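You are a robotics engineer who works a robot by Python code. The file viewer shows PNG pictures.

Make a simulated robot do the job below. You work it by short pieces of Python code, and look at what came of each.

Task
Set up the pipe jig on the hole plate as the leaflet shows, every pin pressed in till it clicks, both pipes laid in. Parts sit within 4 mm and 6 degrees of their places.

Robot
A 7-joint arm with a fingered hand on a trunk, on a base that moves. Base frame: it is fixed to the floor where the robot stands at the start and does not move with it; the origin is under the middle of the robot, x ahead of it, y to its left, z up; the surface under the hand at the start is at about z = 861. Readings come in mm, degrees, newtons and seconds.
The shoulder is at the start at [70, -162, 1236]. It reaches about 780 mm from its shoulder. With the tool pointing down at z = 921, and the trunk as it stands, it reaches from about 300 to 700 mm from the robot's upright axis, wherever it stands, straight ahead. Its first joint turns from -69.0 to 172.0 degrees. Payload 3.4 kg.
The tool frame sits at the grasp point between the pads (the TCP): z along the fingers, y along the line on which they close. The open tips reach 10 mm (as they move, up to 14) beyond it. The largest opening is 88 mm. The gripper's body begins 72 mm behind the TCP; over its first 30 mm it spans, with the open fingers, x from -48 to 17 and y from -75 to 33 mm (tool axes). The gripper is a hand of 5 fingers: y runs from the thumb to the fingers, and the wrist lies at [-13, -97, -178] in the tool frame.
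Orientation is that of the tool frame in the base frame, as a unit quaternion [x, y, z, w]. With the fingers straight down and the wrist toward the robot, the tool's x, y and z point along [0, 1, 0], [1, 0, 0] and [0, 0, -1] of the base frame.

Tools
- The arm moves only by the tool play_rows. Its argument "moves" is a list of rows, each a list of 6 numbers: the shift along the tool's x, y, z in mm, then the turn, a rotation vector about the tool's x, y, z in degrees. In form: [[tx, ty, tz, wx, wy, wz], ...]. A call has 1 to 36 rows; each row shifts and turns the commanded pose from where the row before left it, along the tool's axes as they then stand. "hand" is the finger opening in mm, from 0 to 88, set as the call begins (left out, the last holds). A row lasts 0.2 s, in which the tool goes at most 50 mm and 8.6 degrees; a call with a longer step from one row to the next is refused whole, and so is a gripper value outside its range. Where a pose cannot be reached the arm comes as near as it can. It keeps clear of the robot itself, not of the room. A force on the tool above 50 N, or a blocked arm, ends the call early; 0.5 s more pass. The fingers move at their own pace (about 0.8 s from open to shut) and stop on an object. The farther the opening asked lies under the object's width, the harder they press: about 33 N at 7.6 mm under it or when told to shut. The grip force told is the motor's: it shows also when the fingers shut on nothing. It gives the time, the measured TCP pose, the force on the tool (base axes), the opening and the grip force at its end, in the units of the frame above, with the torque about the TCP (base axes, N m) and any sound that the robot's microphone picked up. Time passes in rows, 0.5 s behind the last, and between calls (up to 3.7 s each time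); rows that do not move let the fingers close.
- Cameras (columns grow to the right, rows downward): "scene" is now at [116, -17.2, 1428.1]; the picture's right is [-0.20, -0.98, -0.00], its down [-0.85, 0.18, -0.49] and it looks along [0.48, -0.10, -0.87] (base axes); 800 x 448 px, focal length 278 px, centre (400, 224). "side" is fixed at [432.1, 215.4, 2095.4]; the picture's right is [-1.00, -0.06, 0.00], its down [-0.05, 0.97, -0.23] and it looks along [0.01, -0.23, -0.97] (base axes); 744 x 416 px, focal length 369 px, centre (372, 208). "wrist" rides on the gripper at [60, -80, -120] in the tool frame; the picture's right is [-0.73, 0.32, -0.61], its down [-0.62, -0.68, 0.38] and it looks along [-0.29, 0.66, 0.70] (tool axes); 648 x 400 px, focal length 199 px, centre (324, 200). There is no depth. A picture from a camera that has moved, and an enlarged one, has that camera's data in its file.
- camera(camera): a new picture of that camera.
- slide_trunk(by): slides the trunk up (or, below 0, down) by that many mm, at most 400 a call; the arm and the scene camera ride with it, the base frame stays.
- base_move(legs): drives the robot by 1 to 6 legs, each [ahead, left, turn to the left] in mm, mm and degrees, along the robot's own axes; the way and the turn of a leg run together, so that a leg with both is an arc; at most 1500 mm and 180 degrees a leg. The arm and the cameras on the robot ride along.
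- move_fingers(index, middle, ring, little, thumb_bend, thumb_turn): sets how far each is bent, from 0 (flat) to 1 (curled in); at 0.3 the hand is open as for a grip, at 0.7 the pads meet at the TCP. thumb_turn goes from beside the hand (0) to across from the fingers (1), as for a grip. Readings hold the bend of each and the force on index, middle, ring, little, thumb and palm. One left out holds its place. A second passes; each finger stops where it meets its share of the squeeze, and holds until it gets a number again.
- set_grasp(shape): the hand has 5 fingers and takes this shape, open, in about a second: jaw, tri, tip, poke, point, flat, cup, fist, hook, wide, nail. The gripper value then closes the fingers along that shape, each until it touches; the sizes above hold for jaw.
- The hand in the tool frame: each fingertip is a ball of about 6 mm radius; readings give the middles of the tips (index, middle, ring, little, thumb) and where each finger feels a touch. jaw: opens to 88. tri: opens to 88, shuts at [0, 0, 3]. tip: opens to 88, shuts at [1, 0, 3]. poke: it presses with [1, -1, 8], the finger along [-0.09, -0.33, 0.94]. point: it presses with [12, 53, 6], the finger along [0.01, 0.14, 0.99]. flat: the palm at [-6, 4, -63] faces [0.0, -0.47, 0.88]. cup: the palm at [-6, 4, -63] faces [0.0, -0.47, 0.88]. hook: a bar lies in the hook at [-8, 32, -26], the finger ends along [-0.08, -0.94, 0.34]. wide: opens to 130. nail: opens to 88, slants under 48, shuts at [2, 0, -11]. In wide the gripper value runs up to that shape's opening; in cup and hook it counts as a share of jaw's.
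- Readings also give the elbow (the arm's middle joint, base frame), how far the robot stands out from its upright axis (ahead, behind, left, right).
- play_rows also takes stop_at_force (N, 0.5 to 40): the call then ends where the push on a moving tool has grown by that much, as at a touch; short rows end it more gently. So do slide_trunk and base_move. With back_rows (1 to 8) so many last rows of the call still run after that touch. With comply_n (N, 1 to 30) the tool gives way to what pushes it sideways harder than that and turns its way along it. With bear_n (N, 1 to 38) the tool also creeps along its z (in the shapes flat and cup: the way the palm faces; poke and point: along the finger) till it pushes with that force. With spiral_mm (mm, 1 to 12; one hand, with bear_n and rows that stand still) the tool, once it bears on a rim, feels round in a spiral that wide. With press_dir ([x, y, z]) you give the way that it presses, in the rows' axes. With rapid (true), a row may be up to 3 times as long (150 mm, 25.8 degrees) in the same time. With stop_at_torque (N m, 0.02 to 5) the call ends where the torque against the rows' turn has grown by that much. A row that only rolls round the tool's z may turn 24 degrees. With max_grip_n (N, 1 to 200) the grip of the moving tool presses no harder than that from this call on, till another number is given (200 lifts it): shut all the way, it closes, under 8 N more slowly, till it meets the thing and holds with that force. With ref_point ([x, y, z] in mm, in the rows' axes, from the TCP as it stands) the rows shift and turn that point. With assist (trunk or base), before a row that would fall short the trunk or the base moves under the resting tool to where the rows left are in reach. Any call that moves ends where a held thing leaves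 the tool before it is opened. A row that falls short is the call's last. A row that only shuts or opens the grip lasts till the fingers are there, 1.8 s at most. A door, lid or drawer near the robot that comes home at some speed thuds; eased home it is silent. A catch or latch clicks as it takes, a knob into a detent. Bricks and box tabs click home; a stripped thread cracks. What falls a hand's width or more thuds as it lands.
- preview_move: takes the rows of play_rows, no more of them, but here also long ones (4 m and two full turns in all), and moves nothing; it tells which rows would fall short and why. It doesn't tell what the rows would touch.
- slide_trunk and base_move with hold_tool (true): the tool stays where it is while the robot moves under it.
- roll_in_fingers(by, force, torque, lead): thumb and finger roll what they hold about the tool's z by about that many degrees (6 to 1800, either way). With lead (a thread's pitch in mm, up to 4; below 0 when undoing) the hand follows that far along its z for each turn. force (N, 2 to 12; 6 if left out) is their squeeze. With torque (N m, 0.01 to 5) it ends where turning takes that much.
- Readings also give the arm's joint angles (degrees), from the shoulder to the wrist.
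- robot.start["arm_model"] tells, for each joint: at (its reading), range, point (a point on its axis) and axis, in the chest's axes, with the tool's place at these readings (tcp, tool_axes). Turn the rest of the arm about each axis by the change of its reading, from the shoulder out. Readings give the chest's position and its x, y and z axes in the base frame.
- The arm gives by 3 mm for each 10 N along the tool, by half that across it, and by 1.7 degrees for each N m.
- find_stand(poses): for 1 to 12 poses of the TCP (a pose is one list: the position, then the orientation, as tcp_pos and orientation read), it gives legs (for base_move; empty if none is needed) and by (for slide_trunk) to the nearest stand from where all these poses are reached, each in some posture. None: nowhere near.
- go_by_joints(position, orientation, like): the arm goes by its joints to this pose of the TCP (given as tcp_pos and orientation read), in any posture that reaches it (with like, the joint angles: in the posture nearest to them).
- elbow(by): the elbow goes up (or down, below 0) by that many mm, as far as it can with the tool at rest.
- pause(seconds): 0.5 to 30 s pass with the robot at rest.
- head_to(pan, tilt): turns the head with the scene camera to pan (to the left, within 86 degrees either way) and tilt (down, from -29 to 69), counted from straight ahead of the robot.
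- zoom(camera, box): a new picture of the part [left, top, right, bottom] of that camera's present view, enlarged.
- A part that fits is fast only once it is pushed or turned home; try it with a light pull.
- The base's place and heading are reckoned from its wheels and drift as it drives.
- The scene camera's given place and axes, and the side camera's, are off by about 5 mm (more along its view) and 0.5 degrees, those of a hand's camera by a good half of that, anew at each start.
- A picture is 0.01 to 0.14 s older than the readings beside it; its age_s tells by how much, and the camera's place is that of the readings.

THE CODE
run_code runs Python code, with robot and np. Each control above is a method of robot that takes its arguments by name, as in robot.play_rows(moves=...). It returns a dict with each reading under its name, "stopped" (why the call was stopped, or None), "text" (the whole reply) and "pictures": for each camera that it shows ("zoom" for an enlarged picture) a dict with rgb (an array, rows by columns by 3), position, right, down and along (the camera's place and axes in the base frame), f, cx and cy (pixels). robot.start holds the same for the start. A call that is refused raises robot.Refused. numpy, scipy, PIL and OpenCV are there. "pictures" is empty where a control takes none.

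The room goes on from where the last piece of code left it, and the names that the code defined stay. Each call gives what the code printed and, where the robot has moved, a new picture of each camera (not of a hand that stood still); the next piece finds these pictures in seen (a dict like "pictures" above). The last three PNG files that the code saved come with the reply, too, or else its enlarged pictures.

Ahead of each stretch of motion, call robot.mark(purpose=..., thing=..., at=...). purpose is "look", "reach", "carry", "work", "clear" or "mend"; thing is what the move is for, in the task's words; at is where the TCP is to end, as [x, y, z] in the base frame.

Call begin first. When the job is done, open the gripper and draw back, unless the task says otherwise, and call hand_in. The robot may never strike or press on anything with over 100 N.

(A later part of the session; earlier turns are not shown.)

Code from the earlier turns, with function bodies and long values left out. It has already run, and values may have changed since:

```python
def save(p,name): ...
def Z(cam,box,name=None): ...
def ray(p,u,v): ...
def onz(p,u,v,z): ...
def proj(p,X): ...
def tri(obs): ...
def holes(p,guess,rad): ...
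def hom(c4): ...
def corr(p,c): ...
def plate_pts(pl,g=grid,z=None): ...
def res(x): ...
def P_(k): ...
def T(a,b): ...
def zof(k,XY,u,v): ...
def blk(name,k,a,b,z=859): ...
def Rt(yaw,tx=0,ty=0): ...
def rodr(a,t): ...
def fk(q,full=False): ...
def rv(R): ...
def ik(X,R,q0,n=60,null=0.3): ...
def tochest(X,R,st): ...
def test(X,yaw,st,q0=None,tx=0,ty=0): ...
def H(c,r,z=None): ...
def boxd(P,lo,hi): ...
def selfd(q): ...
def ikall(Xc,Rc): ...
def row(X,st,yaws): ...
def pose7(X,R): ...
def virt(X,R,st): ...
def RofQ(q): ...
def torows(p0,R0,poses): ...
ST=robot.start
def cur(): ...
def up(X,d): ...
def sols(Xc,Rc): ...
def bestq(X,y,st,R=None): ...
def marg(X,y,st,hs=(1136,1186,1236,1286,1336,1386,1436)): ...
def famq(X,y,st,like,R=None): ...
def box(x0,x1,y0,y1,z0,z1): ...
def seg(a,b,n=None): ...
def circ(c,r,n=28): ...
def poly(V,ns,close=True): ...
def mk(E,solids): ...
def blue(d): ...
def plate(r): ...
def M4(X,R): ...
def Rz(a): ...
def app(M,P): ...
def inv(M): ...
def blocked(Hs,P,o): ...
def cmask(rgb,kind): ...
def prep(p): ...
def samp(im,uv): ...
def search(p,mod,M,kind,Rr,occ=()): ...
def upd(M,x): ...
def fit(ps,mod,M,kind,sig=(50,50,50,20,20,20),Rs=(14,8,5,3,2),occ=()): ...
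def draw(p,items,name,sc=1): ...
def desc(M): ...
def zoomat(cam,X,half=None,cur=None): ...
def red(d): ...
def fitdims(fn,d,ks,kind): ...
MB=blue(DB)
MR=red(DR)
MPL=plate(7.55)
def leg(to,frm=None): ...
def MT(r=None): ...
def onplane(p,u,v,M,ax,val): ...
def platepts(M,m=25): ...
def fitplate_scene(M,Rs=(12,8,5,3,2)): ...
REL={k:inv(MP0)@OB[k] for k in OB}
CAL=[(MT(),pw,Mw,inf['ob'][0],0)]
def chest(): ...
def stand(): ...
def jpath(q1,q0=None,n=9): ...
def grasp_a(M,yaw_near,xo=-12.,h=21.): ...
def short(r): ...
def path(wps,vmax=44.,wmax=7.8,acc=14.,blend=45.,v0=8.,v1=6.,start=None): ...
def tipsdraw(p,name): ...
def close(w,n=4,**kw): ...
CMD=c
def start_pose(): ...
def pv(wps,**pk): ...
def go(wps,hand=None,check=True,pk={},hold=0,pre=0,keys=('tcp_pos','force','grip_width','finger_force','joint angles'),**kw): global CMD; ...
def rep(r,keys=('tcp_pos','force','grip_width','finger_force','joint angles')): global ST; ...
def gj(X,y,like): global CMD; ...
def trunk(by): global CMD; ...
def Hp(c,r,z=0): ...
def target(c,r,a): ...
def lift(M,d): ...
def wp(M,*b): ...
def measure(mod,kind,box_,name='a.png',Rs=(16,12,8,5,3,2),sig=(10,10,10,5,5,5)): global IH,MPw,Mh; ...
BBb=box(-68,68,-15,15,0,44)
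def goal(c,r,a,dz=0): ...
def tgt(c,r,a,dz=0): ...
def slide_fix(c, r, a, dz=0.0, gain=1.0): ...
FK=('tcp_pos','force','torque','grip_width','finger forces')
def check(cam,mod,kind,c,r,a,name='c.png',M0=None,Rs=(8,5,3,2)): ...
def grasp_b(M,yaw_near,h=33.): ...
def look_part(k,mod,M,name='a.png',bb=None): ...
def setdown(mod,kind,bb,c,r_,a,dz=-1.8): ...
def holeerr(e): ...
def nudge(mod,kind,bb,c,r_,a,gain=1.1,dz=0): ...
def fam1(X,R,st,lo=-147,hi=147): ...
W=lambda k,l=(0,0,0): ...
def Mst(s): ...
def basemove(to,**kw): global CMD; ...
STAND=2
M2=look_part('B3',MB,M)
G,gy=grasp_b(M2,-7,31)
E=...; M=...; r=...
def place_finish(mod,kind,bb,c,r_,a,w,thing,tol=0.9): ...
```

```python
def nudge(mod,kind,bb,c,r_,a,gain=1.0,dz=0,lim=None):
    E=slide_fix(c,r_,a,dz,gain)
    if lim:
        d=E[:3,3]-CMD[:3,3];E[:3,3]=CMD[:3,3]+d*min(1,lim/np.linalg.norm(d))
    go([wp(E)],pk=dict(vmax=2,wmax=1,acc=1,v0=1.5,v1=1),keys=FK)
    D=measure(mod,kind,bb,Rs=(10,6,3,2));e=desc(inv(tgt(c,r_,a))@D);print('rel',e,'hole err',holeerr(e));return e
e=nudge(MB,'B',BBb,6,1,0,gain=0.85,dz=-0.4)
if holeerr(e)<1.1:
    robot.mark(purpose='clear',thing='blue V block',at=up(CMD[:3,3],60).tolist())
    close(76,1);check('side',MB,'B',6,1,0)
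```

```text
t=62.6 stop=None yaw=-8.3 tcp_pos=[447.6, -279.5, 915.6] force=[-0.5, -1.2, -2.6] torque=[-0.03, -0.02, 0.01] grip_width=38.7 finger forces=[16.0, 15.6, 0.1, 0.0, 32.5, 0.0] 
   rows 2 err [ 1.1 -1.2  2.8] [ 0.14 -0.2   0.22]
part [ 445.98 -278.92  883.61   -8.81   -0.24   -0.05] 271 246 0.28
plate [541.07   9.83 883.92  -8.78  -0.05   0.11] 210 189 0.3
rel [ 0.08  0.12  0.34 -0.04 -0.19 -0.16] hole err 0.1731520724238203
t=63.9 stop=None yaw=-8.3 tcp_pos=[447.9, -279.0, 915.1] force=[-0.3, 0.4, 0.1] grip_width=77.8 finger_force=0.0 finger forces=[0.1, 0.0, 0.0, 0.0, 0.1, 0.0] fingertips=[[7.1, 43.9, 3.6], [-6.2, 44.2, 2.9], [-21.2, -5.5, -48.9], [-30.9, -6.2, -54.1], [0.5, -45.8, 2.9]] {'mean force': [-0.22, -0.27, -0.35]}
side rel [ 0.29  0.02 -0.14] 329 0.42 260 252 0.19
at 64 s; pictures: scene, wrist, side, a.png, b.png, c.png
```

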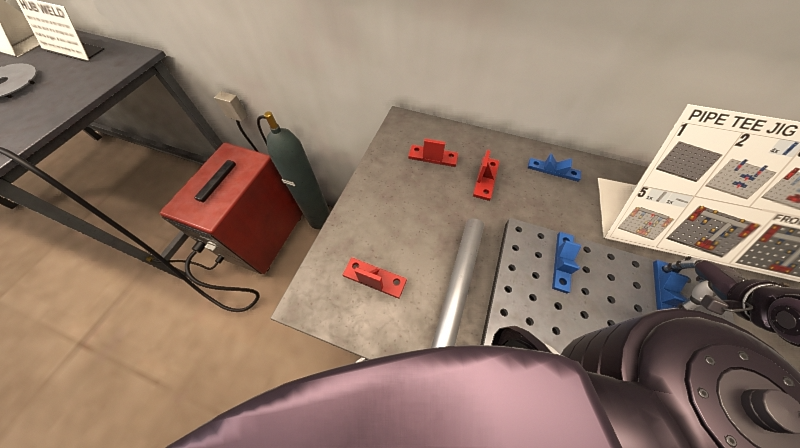

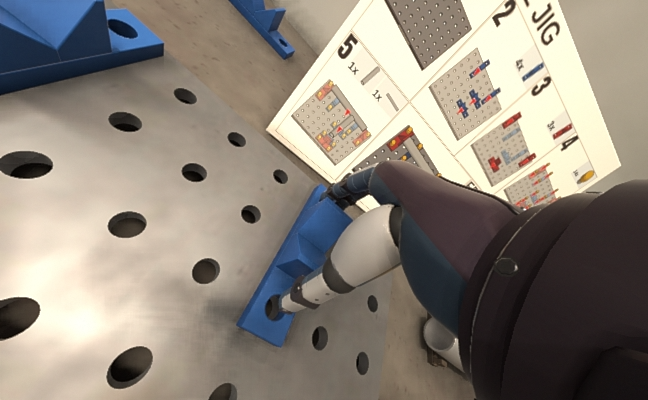

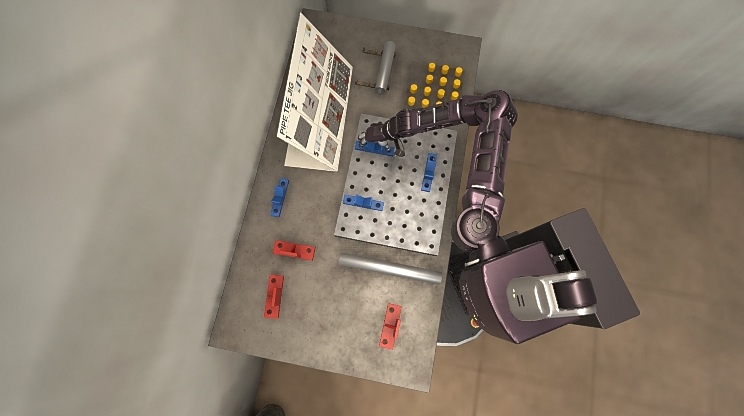

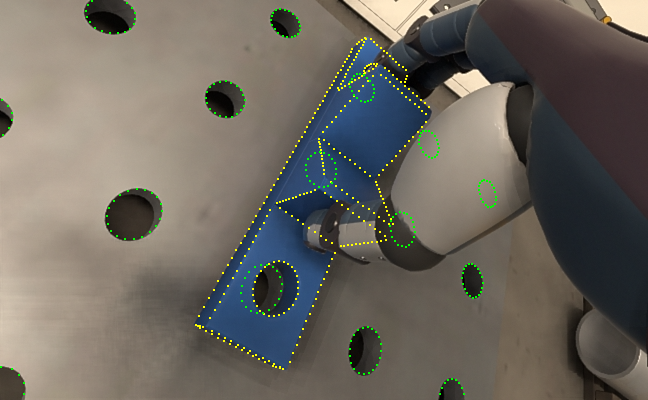

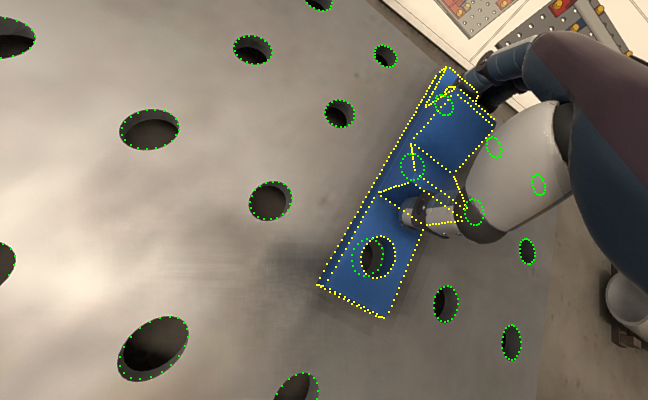

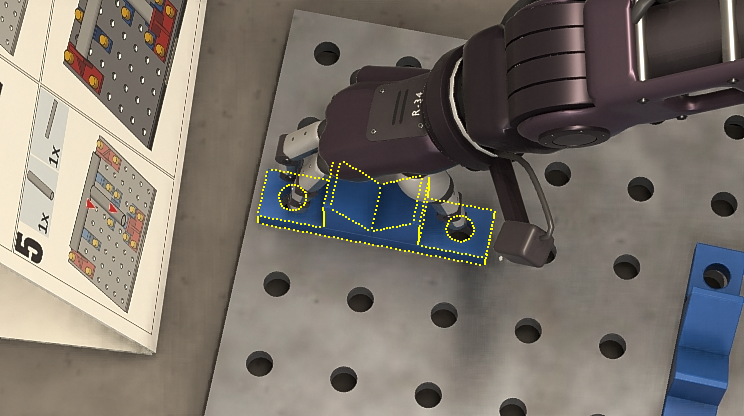

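```python
MP=M4([540.6,9.3,883.3],Rz(-8.72))
PLACED=[(MB,MP@tgt(5,5,-90)),(MB,MP@tgt(2,1,0)),(MB,MP@tgt(6,1,0))]
def grasp_at(M,yaw_near,h=15.,ty=-12):
    a=desc(M)[3]+90;a=yaw_near+((a-yaw_near+90)%180-90);R=Rt(a,0,ty)
    tip=np.array([*M[:2,3],849.0+h-3]);return M4(tip-3*R[:,2],R)
M=MP@REL['B4'];GM=grasp_at(M,-9);print(GM[:3,3])
robot.mark(purpose='reach',thing='blue V block',at=GM[:3,3].tolist())
r=go([wp(lift(CMD,62),25)],hand=None,check=True,pk=dict(v1=30)) if False else None
r=go([wp(lift(CMD,65),25),([560,-105,982],Rt(-9,0,-5),90),wp(lift(GM,100),45),wp(lift(GM,48))])
M2=look_part('B4',MB,M)
GM=grasp_at(M2,-9);E=target(5,3,-90)@inv(inv(GM)@M2)
print(desc(inv(GM)@M2),E[:3,3])
print(short(pv([wp(GM),wp(lift(GM,115)),([560,-100,985],Rt(-9,0,-12),90),wp(lift(E,85),35),wp(E)])))
```

```text
[769.64 -97.31 863.93]
t=68.0 stop=None yaw=-9.3 tcp_pos=[768.9, -96.6, 911.8] force=[-0.4, 0.1, -0.5] grip_width=76.3 finger_force=0.1 joint angles=[81.4, 62.0, -116.0, 62.9, 57.1, -39.0, 58.1] 
   rows 15 err [-0.7  0.7 -0.1] [ 0.12  0.15 -0.06]
B4 [769.54 -97.93 849.1   80.74   0.     0.  ] [769.73 -95.38 848.67  80.73  -0.07  -0.22] 238 232 0.19
[  2.56  -0.    15.06   0.    12.07 179.78] [ 354.28 -215.69  898.57]
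every row is in reach
at 68 s; pictures: scene, wrist, side, a.png
```

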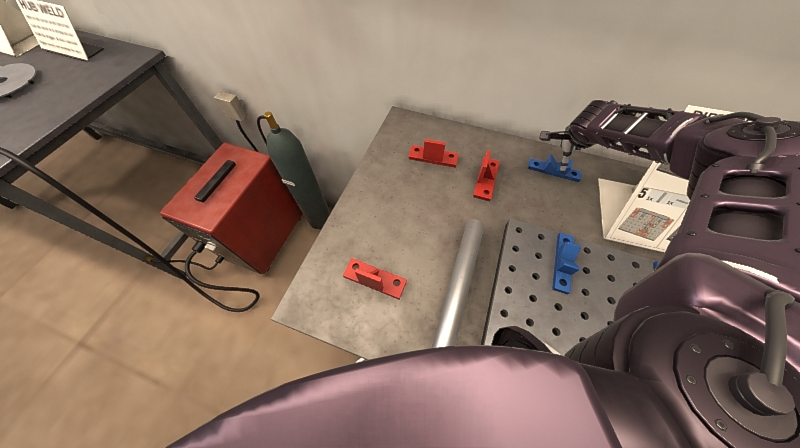

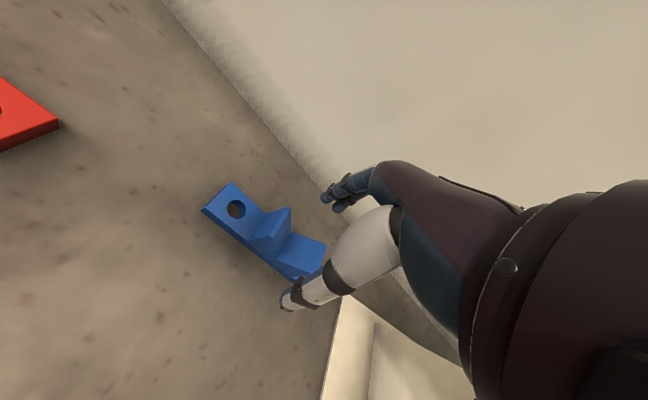

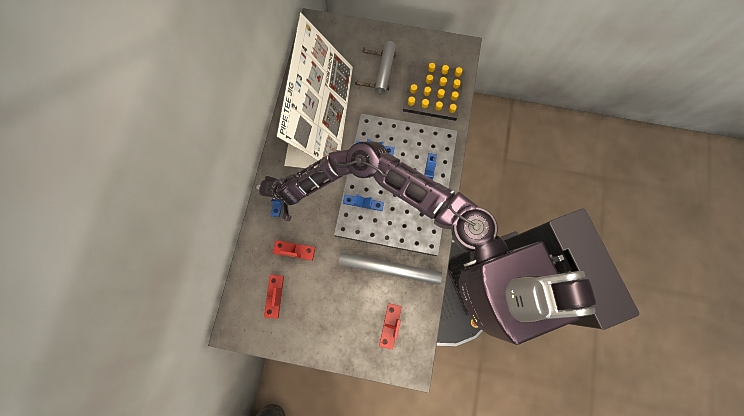

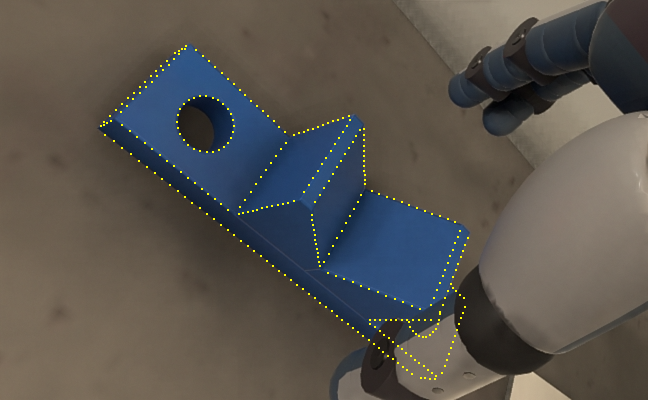

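```python
M=M4([769.7,-96.0,849.0],Rz(80.73));GM=grasp_at(M,-9,h=14.5)
r=go([wp(GM)],hand=52,pk=dict(vmax=15,acc=5,v0=5,v1=2.5))
if abs(r['force'][2])<5:
    r=close(0,3)
    Mh,inf=fit([zoomat('wrist',app(M,BBb))],MB,M,'B',Rs=(16,12,8,5,3,2),sig=(10,10,10,5,5,5));print(desc(Mh),inf['inl'],desc(inv(MT())@Mh))
```

```text
t=69.8 stop=None yaw=-9.3 tcp_pos=[769.3, -95.1, 864.3] force=[0.0, -0.7, 0.5] grip_width=51.6 finger_force=0.0 joint angles=[75.6, 56.5, -119.3, 54.7, 58.4, -31.9, 61.8] 
   rows 7 err [-0.5  0.3  0.9] [ 0.12  0.15 -0.05]
t=72.2 stop=None yaw=-9.5 tcp_pos=[769.6, -96.2, 864.7] force=[0.0, -1.2, -0.4] grip_width=21.2 finger_force=33.6 finger forces=[20.4, 14.3, 0.0, 0.1, 32.8, 0.0] fingertips=[[1.9, 17.5, 2.4], [-7.0, 16.7, 3.2], [-21.1, -6.6, -52.7], [-30.5, -6.5, -57.9], [0.7, -17.8, 1.8]] {'mean force': [0.33, -0.27, 0.14], 'touch': [[2.5, 15.6, 3.4], [-6.1, 15.4, 2.8], None, None, [1.3, -15.1, 2.3]]}
[768.88 -98.16 849.97  75.34  -0.18  -0.02] 224 [   1.05   -0.33   14.84    5.29   12.14 -179.15]
at 72 s; pictures: scene, wrist, side, 281_zoom.png
```

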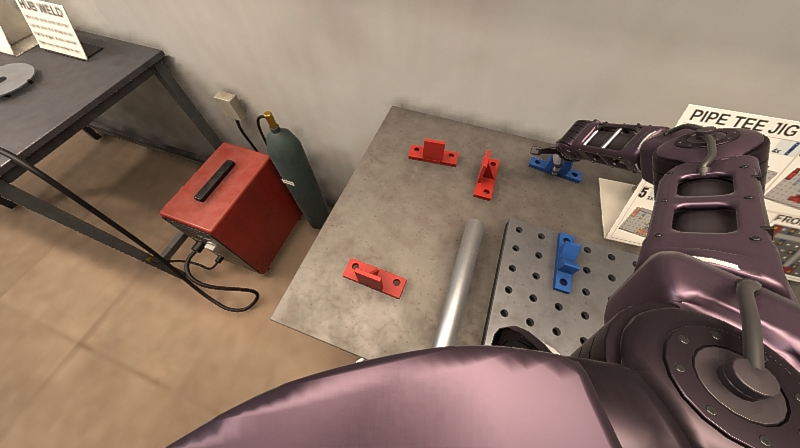

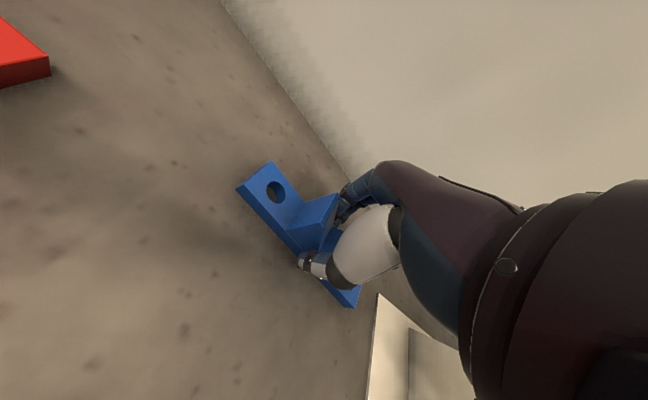

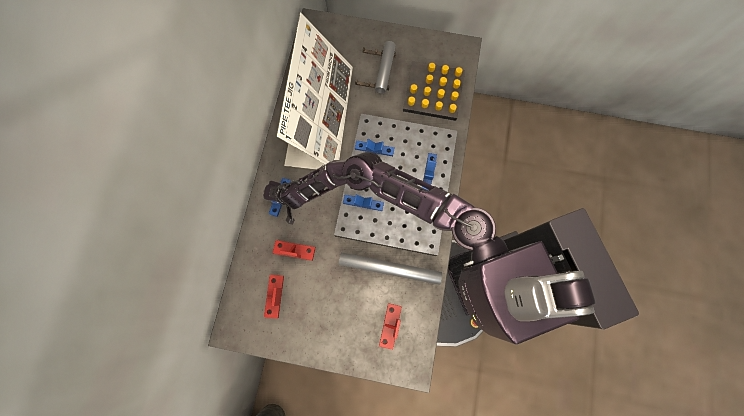

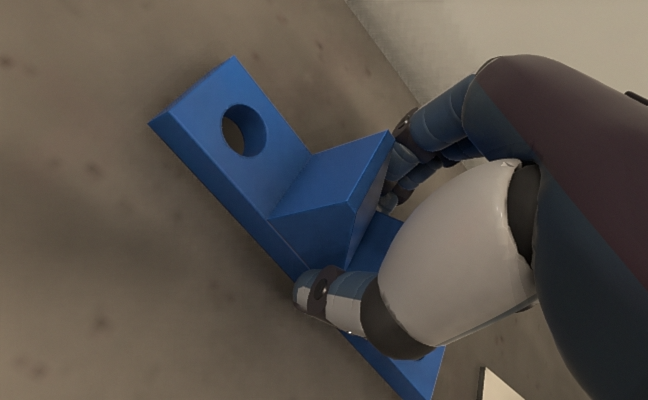

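```python
IH=inv(MT())@Mh;E=target(5,3,-90)@inv(IH)
robot.mark(purpose='carry',thing='blue V block',at=E[:3,3].tolist())
r=go([(CMD[:3,3]+[-15,5,105],CMD[:3,:3],45),([550,-100,975],Rt(-6,0,-12),80),wp(lift(E,72),30),wp(lift(E,14))],pk=dict(vmax=38,acc=9,v0=6,v1=4),keys=FK+('fingertips','joint angles'))
D=measure(MB,'B',BBb);print('rel',desc(inv(tgt(5,3,-90))@D),'in hand',desc(IH))
```

```text
t=80.6 stop=None yaw=176.9 tcp_pos=[355.9, -217.8, 911.8] force=[-0.2, -0.4, -6.1] torque=[-0.02, 0.0, 0.04] grip_width=19.4 finger forces=[14.5, 17.8, 0.0, 0.1, 31.9, 0.0] fingertips=[[3.7, 18.0, 3.3], [-14.0, 17.6, 2.6], [-20.9, -4.0, -54.3], [-31.4, -4.7, -59.7], [-5.3, -17.9, 1.7]] joint angles=[-6.5, 108.4, -65.3, 95.4, 134.8, -59.5, 164.6] {'touch': [[4.0, 13.3, 3.4], [-14.4, 14.8, 2.8], None, None, [-5.3, -14.8, 1.0]]}
   rows 35 err [ 2.  -0.7 -0.2] [ 0.01 -0.21  0.4 ]
part [ 354.34 -210.46  894.99  -95.23    4.36    5.06] 81 49 0.72
plate [542.33  10.52 881.43  -8.76   0.03  -0.22] 310 297 0.36
rel [-2.91 -2.14 12.52  3.54  4.58  5.11] in hand [  -2.96    0.06   18.06    1.71    7.81 -174.85]
at 81 s; pictures: scene, wrist, side, a.png, b.png
```

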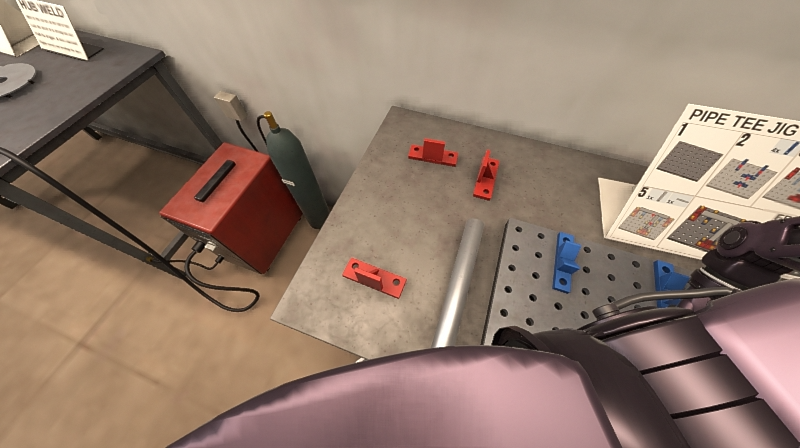

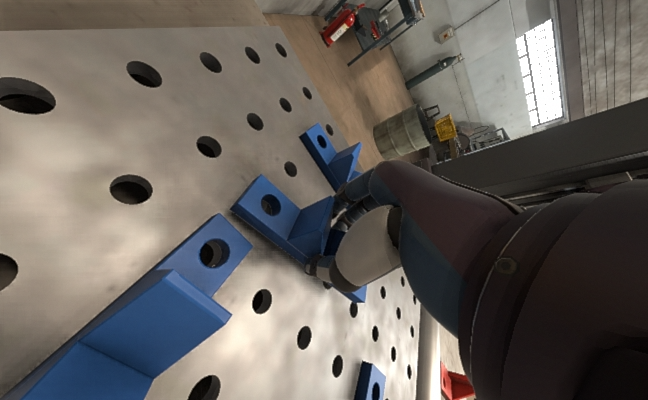

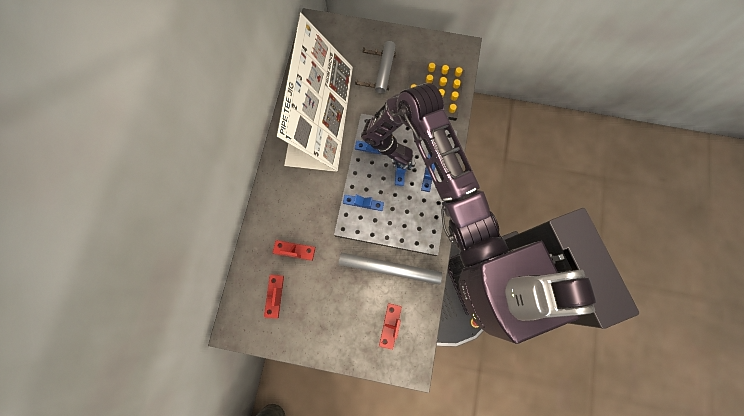

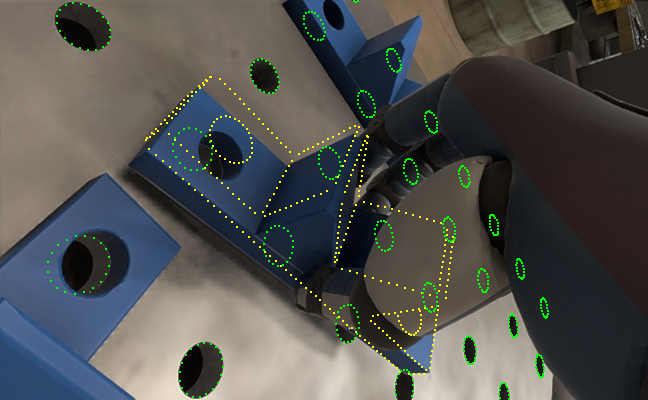

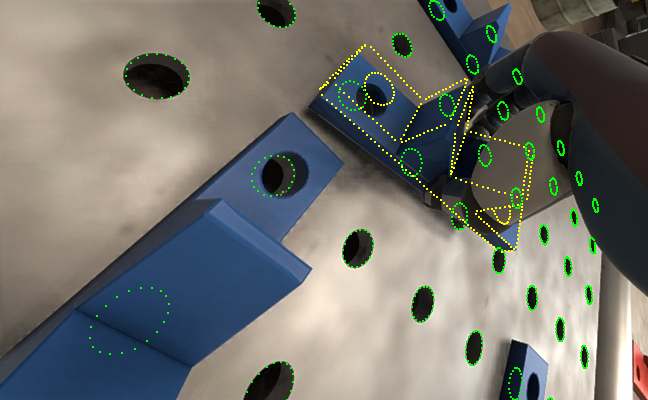

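```python
def fit_multi(ps,mod,M,kind,n=12,sig=(10,10,10,6,6,6),spread=(3,3,3,5,5,5),seed=0,occ=()):
    rg=np.random.default_rng(seed);best=None
    for i in range(n):
        M1=upd(M,rg.normal(size=6)*np.array(spread)*(i>0))
        M2,inf=fit(ps,mod,M1,kind,Rs=(16,12,8,5,3,2),sig=sig,occ=occ)
        if best is None or inf['inl']>best[1]['inl']: best=(M2,inf)
        if inf['inl']>150 and inf['inl']>0.86*inf['n']: break
    return best
def measure(mod,kind,box_,name='a.png',Rs=None,sig=None,show=True):
    global IH,MPw,Mh
    Mh=CMD@IH;p0=robot.camera(camera='wrist')['pictures']['wrist']
    pa=zoomat('wrist',app(Mh,box_*1.12),cur=p0);pb=Z('wrist',[30,140,450,400])
    Mh,inf=fit_multi([pa],mod,Mh,kind);print('part',desc(Mh),inf['n'],inf['inl'],inf['med'])
    MPw,inf=fit([pb],MPL,MP,'P',Rs=(14,10,6,3,2),sig=(10,10,10,1,1,1),occ=[(mod,Mh)]+PLACED);print('plate',desc(MPw),inf['n'],inf['inl'],inf['med'])
    CAL.append((CMD.copy(),pb,MPw,inf['ob'][0],STAND))
    draw(pa,[(mod,Mh,(255,255,0)),(MPL,MPw,(0,255,0))],name)
    IH=inv(CMD)@Mh
    return inv(MPw)@Mh
D=measure(MB,'B',BBb);print('rel',desc(inv(tgt(5,3,-90))@D),'in hand',desc(IH))
for c,r_,a in ((5,5,-90),(2,1,0),(6,1,0)): check('side',MB,'B',c,r_,a,name=None)
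```

```text
part [ 358.08 -210.35  894.78  -91.35    4.03    4.76] 189 168 0.34
plate [542.33  10.52 881.43  -8.76   0.03  -0.22] 312 300 0.37
rel [-3.59  1.54 12.31  7.41  4.24  4.82] in hand [  -3.24   -3.67   18.36   -2.19    8.12 -175.97]
side rel [-0.25 -0.46 -1.37] 373 0.36 198 167 0.17
side rel [-0.2  -0.01 -0.05] 446 0.47 361 356 0.16
side rel [ 0.21 -0.17 -0.01] 240 0.42 147 143 0.18
at 81 s; pictures: a.png
```

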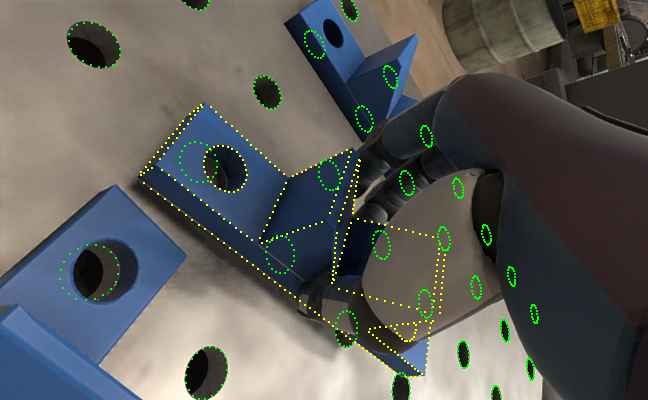

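```python
E=goal(5,3,-90,0)
go([wp(lift(E,5),3),wp(lift(E,-1.8))],pk=dict(vmax=6,wmax=3.5,acc=2,v0=4,v1=1.5),keys=FK+('fingertips','joint angles'))
D=measure(MB,'B',BBb);e=desc(inv(tgt(5,3,-90))@D);print('rel',e,holeerr(e),'in hand',desc(IH))
```

```text
t=82.2 stop=None yaw=169.2 tcp_pos=[353.2, -218.1, 900.6] force=[0.5, -0.1, -1.5] torque=[0.03, -0.04, -0.05] grip_width=17.7 finger forces=[16.7, 18.1, 0.0, 0.0, 32.5, 0.0] fingertips=[[5.9, 15.6, 4.4], [-3.6, 16.8, 2.8], [-20.9, -4.0, -54.3], [-31.4, -4.7, -59.7], [-0.2, -20.0, 2.1]] joint angles=[-11.3, 105.2, -60.1, 91.1, 136.2, -63.9, 172.7] {'touch': [[4.8, 14.0, 3.8], [-4.4, 14.4, 3.4], None, None, [-1.6, -16.3, 1.6]]}
   rows 6 err [0.5 0.8 1.9] [ 0.03 -0.45  0.15]
part [ 355.01 -216.23  881.95  -99.48    0.53   -1.43] 154 136 0.28
plate [541.77  10.3  880.74  -8.53   0.06  -0.32] 270 254 0.32
rel [ 1.73 -1.08 -0.36 -0.95  0.84 -1.37] 2.576257068203771 in hand [  -0.77   -3.08   16.78   -1.52    7.33 -177.28]
at 82 s; pictures: scene, wrist, side, a.png
```

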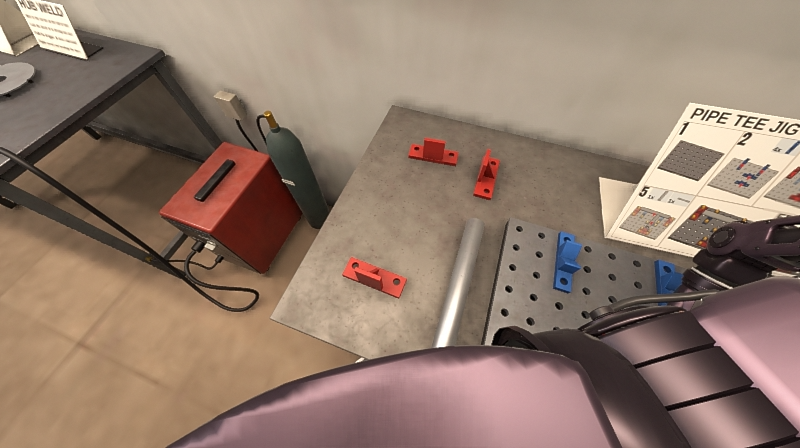

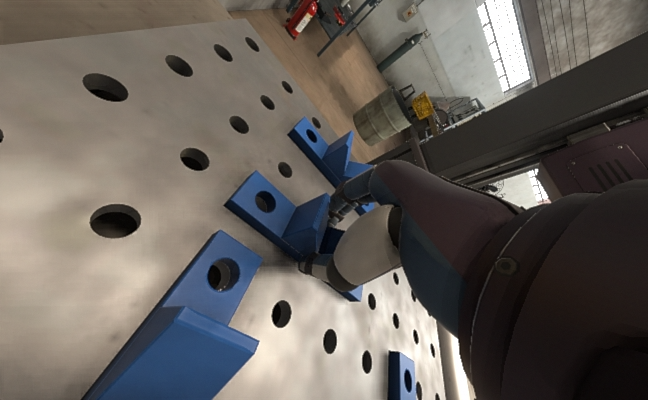

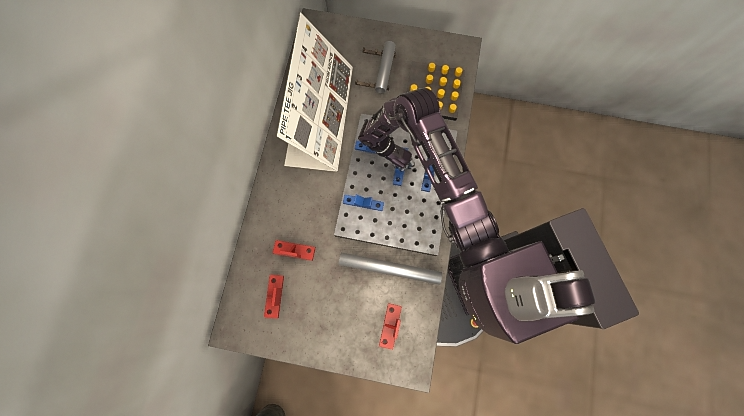

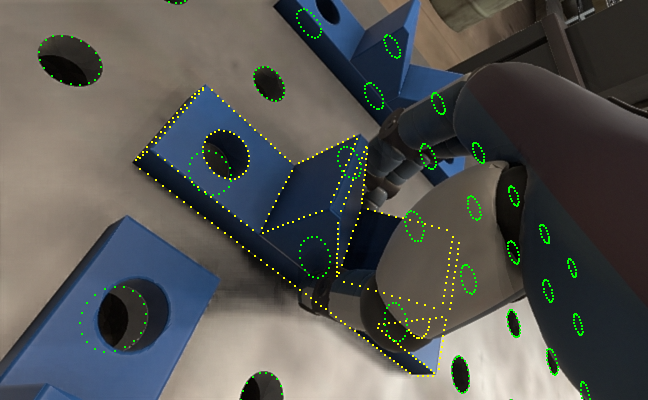

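```python
pa=zoomat('wrist',app(Mh,BBb*1.12))
for i in range(3):
    M1=MPw@tgt(5,3,-90)@M4([i-1,1-i,0],Rz(i-1))
    M2,inf=fit([pa],MB,M1,'B',Rs=(12,8,5,3,2),sig=(10,10,3,2,2,6));print(desc(inv(tgt(5,3,-90))@inv(MPw)@M2),inf['n'],inf['inl'],inf['med'])
draw(pa,[(MB,M2,(255,255,0))],'a.png')
check('side',MB,'B',5,3,-90)
```

```text
[ 2.1  -0.58  0.05 -0.64  0.33 -0.53] 149 125 0.28
[ 1.87 -0.94 -0.29 -0.91  0.68 -1.13] 150 123 0.31
[ 1.88 -0.95 -0.3  -0.9   0.67 -1.13] 150 124 0.32
side rel [ 2.5  -0.31 -0.39] 389 0.38 163 160 0.14
at 82 s; pictures: a.png, c.png
```

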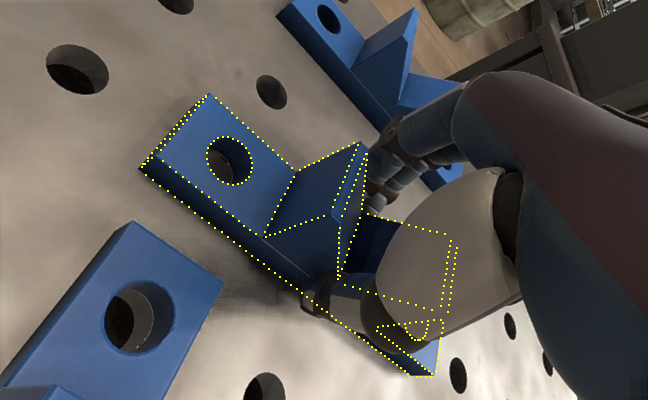

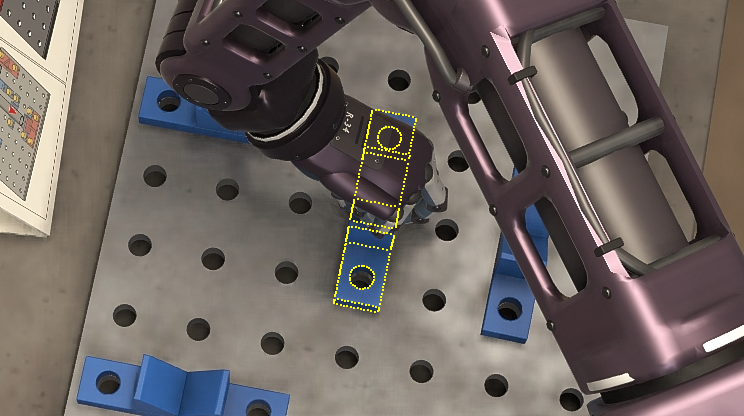

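```python
def shift_by(e,c,r_,a,gain=1.,dz=0):
    T0=MP@tgt(c,r_,a);now=T0@M4([e[0]*gain,e[1]*gain,0],Rz(e[3]*gain))
    go([wp(lift(T0@inv(now)@CMD,dz))],pk=dict(vmax=2,wmax=1,acc=1,v0=1.5,v1=1),keys=FK)
shift_by([2.4,-0.4,0,-0.4],5,3,-90,0.9)
e=check('side',MB,'B',5,3,-90);print(holeerr(e))
if holeerr(e)<1.1:
    robot.mark(purpose='clear',thing='blue V block',at=up(CMD[:3,3],60).tolist())
    close(52,1);e=check('side',MB,'B',5,3,-90)
```

```text
t=83.0 stop=None yaw=169.3 tcp_pos=[354.6, -217.7, 900.3] force=[-1.1, 0.0, -0.8] torque=[-0.02, -0.05, -0.03] grip_width=18.4 finger forces=[15.5, 18.3, 0.0, 0.1, 32.8, 0.0] 
   rows 2 err [ 1.3 -0.9  1.6] [ 0.13 -0.38 -0.13]
side rel [-0.19  0.47  0.1 ] 401 0.38 166 164 0.16
0.5874925761352873
t=85.3 stop=None yaw=169.3 tcp_pos=[354.9, -217.6, 901.2] force=[0.7, 0.0, 0.5] grip_width=52.5 finger_force=0.1 finger forces=[0.1, 0.0, 0.0, 0.0, 0.0, 0.1] fingertips=[[7.3, 32.0, 2.6], [-7.1, 32.4, 3.0], [-20.4, -5.4, -48.1], [-30.3, -6.6, -51.8], [0.1, -33.1, 1.7]] {'mean force': [0.02, 0.37, -0.71]}
side rel [-0.21  0.33 -0.22] 390 0.39 153 151 0.13
at 85 s; pictures: scene, wrist, side, c.png
```

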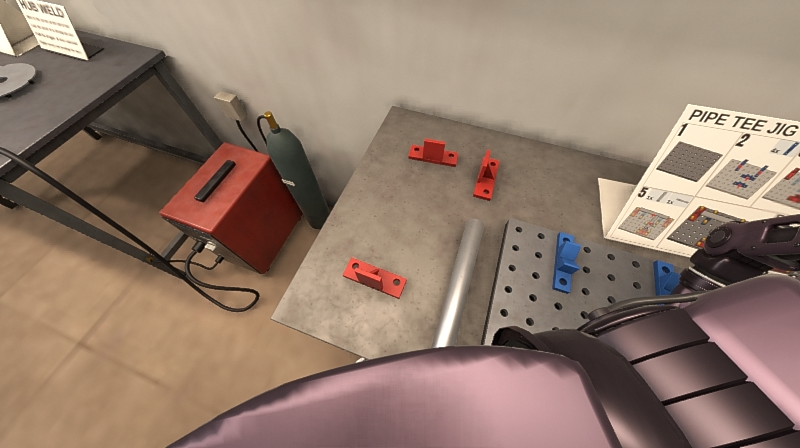

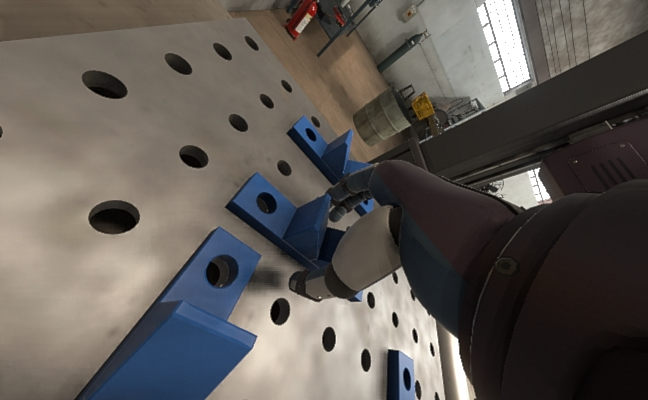

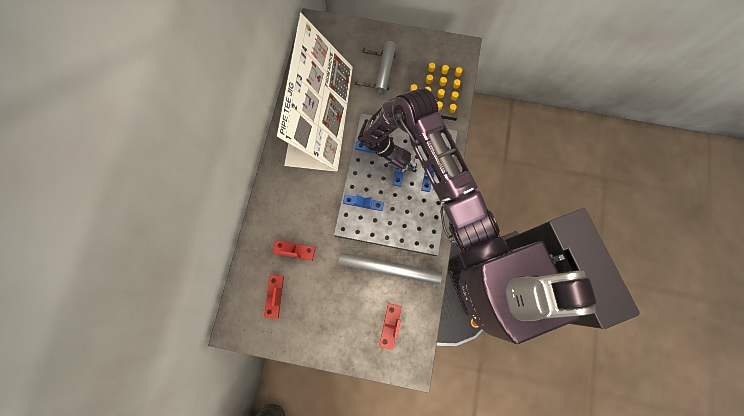

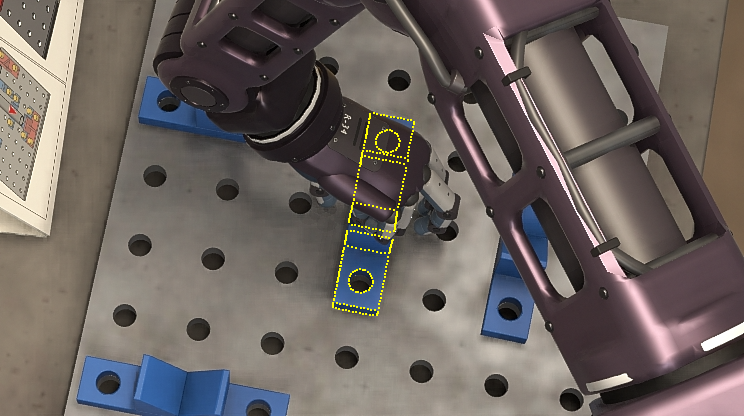

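```python
MP=M4([541.0,9.7,883.0],Rz(-8.68))
PLACED=[(MB,MP@tgt(*a)) for a in ((5,5,-90),(2,1,0),(6,1,0),(5,3,-90))]
def anyq(X,R,st):
    s=sols(*tochest(X,R,st))
    if s is None: return -99,None
    i=np.argmax(s[1]);return s[1][i],s[0][i]
T2={'R3f':(W('R3',(0,26,61)),-97),'R3g':(W('R3',(0,26,61)),83),'R2f':(W('R2',(0,26,61)),-1),'R1g':(W('R1',(0,26,61)),170),'R1f':(W('R1',(0,26,61)),-10),'81f':(Hp(7.48,1,61),-98),'81g':(Hp(7.48,1,61),82),'01f':(Hp(.52,1,61),82),'56g':(Hp(5,5.48,61),-8),'56f':(Hp(5,5.48,61),172)}
s0=stand()
for k,(X,y) in T2.items():
    print(k,[round(min(anyq(up(X,dz),Rt(y),(*s0[:3],h))[0] for dz in (0,70))) for h in (1259,1320,1380,1440)],anyq(X,Rt(y),s0)[1].round(0) if anyq(X,Rt(y),s0)[1] is not None else None,'| P',[round(anyq(X,Rt(y),(-70,-20,0,h))[0]) for h in (1259,1320,1380)])
```

```text
R3f [12, 7, -99, -99] [ 86.  -8. 131.  46.  19.  65. -70.] | P [-99, -99, -99]
R3g [28, 22, -99, -99] [  80.   51. -114.   53.  -32.   50.   94.] | P [-99, -99, -99]
R2f [25, 29, 28, -99] [  83.   33. -115.   72.   50.  -51.   88.] | P [-99, -99, -99]
R1g [29, 28, 28, 29] [  84.   23. -118.  106.  117.  -50.  -83.] | P [-99, -99, -99]
R1f [-1, -2, -4, -3] [  99.  -17. -138.  126. -115.   81.    3.] | P [-99, -99, -99]
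81f [36, 36, 39, 38] [ 73.  30. 111.  98. -64. -45. -15.] | P [7, 8, 12]
81g [-99, -99, -99, -99] None | P [17, 18, -99]
01f [24, 29, 35, 45] [ 25. 101. -64. 115. 132. -30. -79.] | P [39, 39, 25]
56g [6, 3, 4, 7] [  15.  111. -141.  129.  103.   72.   -9.] | P [-99, 1, 13]
56f [15, 19, 26, 36] [  77.   30.  119.  124. -101.  -58.   64.] | P [12, 14, 17]
at 85 s; pictures: none, as the robot has not moved
```

```python
def grasp_r(M,side,xo=-9.,h=64.,tx=0):
    a=desc(M)[3]+(-90 if side=='f' else 90);R=Rt(a,tx,0)
    P=app(M,[0,25.85,0]);P[2]=849.0+h;return M4(P-R[:,0]*xo,R),a
M=MP@REL['R2'];GM,gy=grasp_r(M,'f');print(GM[:3,3],gy)
robot.mark(purpose='reach',thing='red stop',at=GM[:3,3].tolist())
r=go([wp(lift(CMD,70),25),([470,-130,985],Rt(-120,0,-6),70),([610,70,995],-55,90),wp(lift(GM,75),35),wp(lift(GM,38))])
r=rep(robot.set_grasp(shape='jaw'))
M2=look_part('R2',MR,M)
check('side',MB,'B',5,3,-90,name=None)
```

```text
[737.55 247.07 913.  ] -2.1143848470429987
NOT RUN: would fall short: row 25, 26, 27, 28, 29, 30 (row 25: joint 1, 2 at its end (1 is at the shoulder); short by 22.0 mm and 5.0 degrees; another posture of the arm reaches the last pose; with assist the robot looks for a place from which the rows are in reach)
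fingertips at the last pose, as now bent (
Traceback (most recent call last):
  File "code55", line 7, in <module>
    r=go([wp(lift(CMD,70),25),([470,-130,985],Rt(-120,0,-6),70),([610,70,995],-55,90),wp(lift(GM,75),35),wp(lift(GM,38))])
  File "code31", line 15, in go
    if not t.startswith('every row'): print('NOT RUN:',t[:300]);raise SystemExit
                                                                ^^^^^^^^^^^^^^^^
SystemExit
at 85 s; pictures: scene, wrist, side
```

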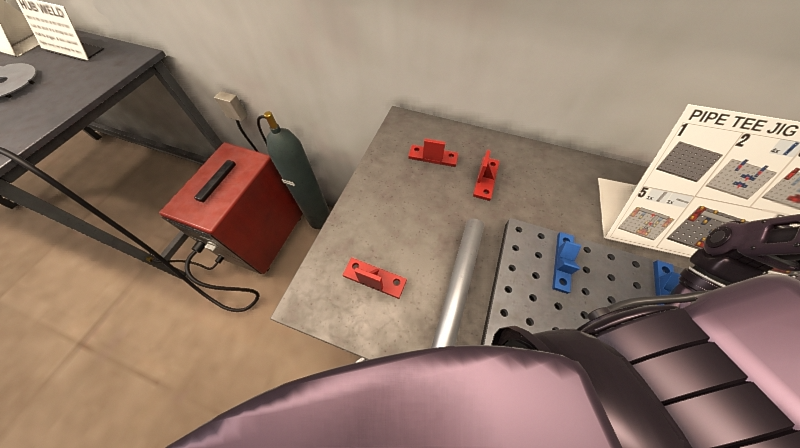

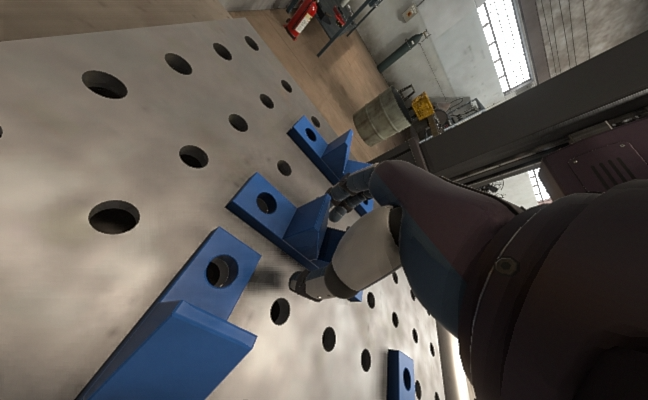

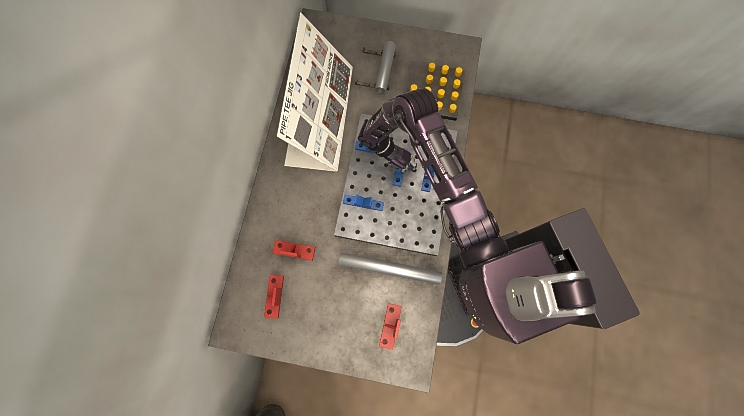

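```python
def grasp_r(M,side,xo=-9.,h=64.,tx=0):
    a=desc(M)[3]+(-90 if side=='f' else 90);R=Rt(a,tx,0)
    P=app(M,[0,25.85,0]);P[2]=849.0+h;return M4(P-R[:,0]*xo,R),a
def pvl(wps,step=3):
    ps=path(wps);ps=ps[step-1::step]+[ps[-1]]
    return short(robot.preview_move(moves=torows(*start_pose(),ps))),len(path(wps))
end=[wp(lift(GM,75),35),wp(lift(GM,38))]
cands=[[wp(lift(CMD,70),25),([450,-160,980],Rt(-95,0,-10),70),([550,-100,985],-6,70)],
[wp(lift(CMD,70),25),([420,-130,980],Rt(-95,0,-10),70),([500,0,985],-6,70)],
[wp(lift(CMD,70),25),([500,-190,980],Rt(-95,0,-10),70),([570,-80,985],0,70)],
[wp(lift(CMD,70),25),([420,-80,1000],Rt(-120,0,0),70),([540,100,1010],-40,70)]]
for c in cands: print(pvl(c+end+[wp(GM)]))
print(famq(lift(GM,75)[:3,3],gy,stand(),None))
```

```text
('would fall short: row 12, 13 (row 12: joint 1, 2 at its end (1 is at the shoulder); short by 84.0 mm and 0.0 degrees; another posture of the arm reaches the last pose; with assist the robot looks for a place fr', 38)
('would fall short: row 7, 8, 9, 11, 12, 13 (row 7: joint 4 at its end (1 is at the shoulder); short by 22.0 mm and 14.0 degrees; another posture of the arm reaches the last pose; with assist the robot looks for ', 37)
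('would fall short: row 12, 13 (row 12: joint 1, 2 at its end (1 is at the shoulder); short by 83.0 mm and 0.0 degrees; another posture of the arm reaches the last pose; with assist the robot looks for a place fr', 38)
('would fall short: row 4, 5, 6, 7, 8, 9, 10, 11 (row 4: joint 2, 7 at its end (1 is at the shoulder); short by 44.0 mm and 19.0 degrees; another posture of the arm reaches the last pose; with assist the robot lo', 32)
  25 [  96.34   32.81 -120.88   77.98   60.15  -55.65   87.75] |   -- |    2 [107.14 -20.88 144.38  77.98 -95.32 -15.27 -36.17]
at 85 s; pictures: scene, wrist, side
```

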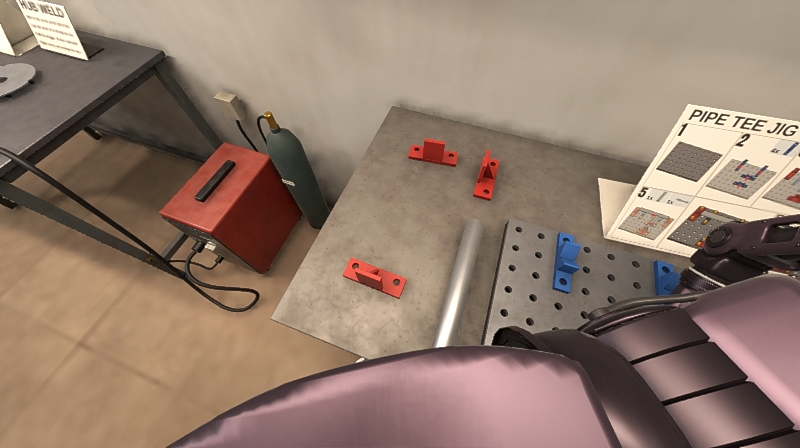

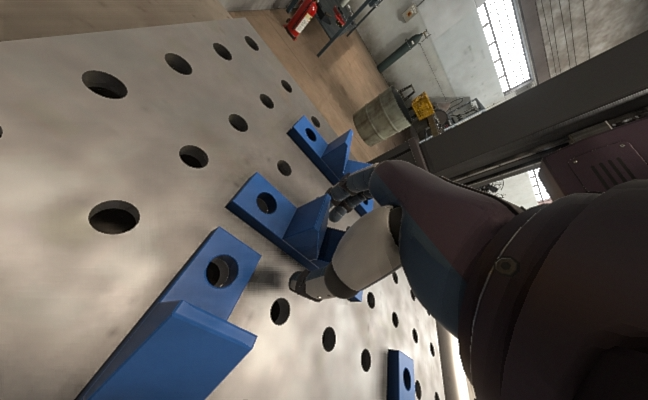

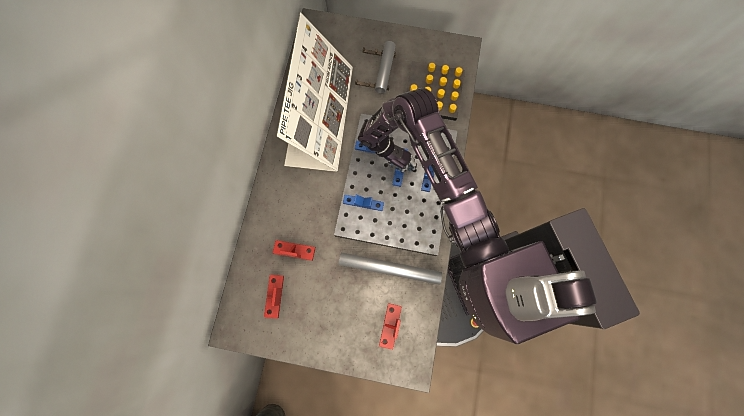

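```python
def near_q(X,R,q0,st=None):
    s=sols(*tochest(X,R,st or stand()));d=np.abs(s[0]-np.array(q0)).max(1)+np.maximum(0,3-s[1])*5;return s[0][np.argmin(d)]
L=lift(CMD,85);q0=near_q(L[:3,3],L[:3,:3],ST['joint angles']);print(q0)
Hh=lift(GM,70)
for like in ([96,33,-121,78,60,-56,88],[80,35,-95,78,48,-65,75]):
    q1=near_q(Hh[:3,3],Hh[:3,:3],like);print(q1);jpath(q1,q0)
```

```text
[-11.7  119.47 -62.9   98.27 145.29 -66.13 165.94]
[  95.66   32.68 -120.82   77.62   59.63  -55.34   88.05]
[ 353. -217.  983.] [-0.05  0.14 -0.99] elbow [ 349. -179. 1381.] self 179
[ 351. -203.  927.] [-0.    0.34 -0.94] elbow [ 328. -210. 1330.] self 192
[ 366. -165.  870.] [-0.02  0.51 -0.86] elbow [ 326. -220. 1272.] self 198
[ 401. -108.  824.] [-0.1   0.64 -0.76] elbow [ 345. -209. 1218.] self 197
[452. -40. 797.] [-0.23  0.68 -0.7 ] elbow [ 380. -179. 1180.] self 190
[517.  33. 796.] [-0.35  0.61 -0.71] elbow [ 423. -134. 1165.] self 177
[591. 107. 823.] [-0.4   0.45 -0.8 ] elbow [ 465.  -79. 1176.] self 158
[668. 179. 885.] [-0.29  0.23 -0.93] elbow [ 498.  -21. 1213.] self 138
[737. 248. 983.] [ 0.  0. -1.] elbow [ 511.   37. 1269.] self 117
[ 82.45  36.41 -96.9   77.62  49.19 -66.3   79.09]
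[ 353. -217.  983.] [-0.05  0.14 -0.99] elbow [ 349. -179. 1381.] self 179
[ 358. -203.  932.] [-0.02  0.34 -0.94] elbow [ 331. -208. 1333.] self 191
[ 378. -169.  882.] [-0.05  0.51 -0.86] elbow [ 328. -219. 1278.] self 197
[ 415. -120.  840.] [-0.14  0.62 -0.77] elbow [ 343. -211. 1226.] self 197
[467. -58. 814.] [-0.27  0.64 -0.72] elbow [ 371. -186. 1184.] self 192
[531.  12. 810.] [-0.38  0.56 -0.74] elbow [ 409. -146. 1161.] self 180
[603.  88. 835.] [-0.4   0.4  -0.82] elbow [ 449.  -96. 1158.] self 163
[676. 167. 891.] [-0.28  0.2  -0.94] elbow [ 484.  -39. 1178.] self 143
[738. 248. 983.] [ 0.  0. -1.] elbow [ 507.   19. 1218.] self 123
at 85 s; pictures: none, as the robot has not moved
```

```python
r=go([wp(lift(CMD,70),25),([440,-170,1000],Rt(-110,0,-8),70),([550,-70,1020],-30)],pk=dict(v1=12))
for X,y in (([620,60,1020],-12),([690,170,1015],-5),(lift(GM,75)[:3,3],gy)):
    for j1 in (55,75,95):
        s=sols(*tochest(X,Rt(y),stand()));sel=(s[1]>6)&(s[0][:,5]<0)&(s[0][:,1]<90)&(s[0][:,2]<0)
        q1=s[0][sel][np.argmin(np.abs(s[0][sel][:,0]-j1))];q0=np.array(ST['joint angles'])
        zs=[app(chest(),fk(q0+t*(q1-q0))[0])[2] for t in np.linspace(0,1,11)];print(X,q1.round(0),round(min(zs)))
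```

```text
t=90.8 stop=None yaw=-30.0 tcp_pos=[550.3, -70.1, 1021.4] force=[-0.6, 0.0, -0.2] grip_width=52.5 finger_force=0.1 joint angles=[-16.6, 128.0, -29.0, 133.9, 35.8, -48.2, 135.6] 
   rows 25 err [ 0.3 -0.1  1.4] [ 0.16 -0.04  0.  ]
[620, 60, 1020] [ 107.   74. -124.  123.   46.  -73.   96.] 962
[620, 60, 1020] [ 107.   74. -124.  123.   46.  -73.   96.] 962
[620, 60, 1020] [ 107.   74. -124.  123.   46.  -73.   96.] 962
[690, 170, 1015] [  90.   53. -103.  101.   49.  -72.   87.] 931
[690, 170, 1015] [  90.   53. -103.  101.   49.  -72.   87.] 931
[690, 170, 1015] [  95.   52. -110.  101.   51.  -69.   90.] 924
[737.55 247.07 988.  ] [ 72.  36. -78.  78.  41. -74.  72.] 905
[737.55 247.07 988.  ] [ 76.  37. -84.  78.  44. -72.  74.] 899
[737.55 247.07 988.  ] [  96.   33. -121.   78.   60.  -56.   88.] 856
at 91 s; pictures: scene, wrist, side
```

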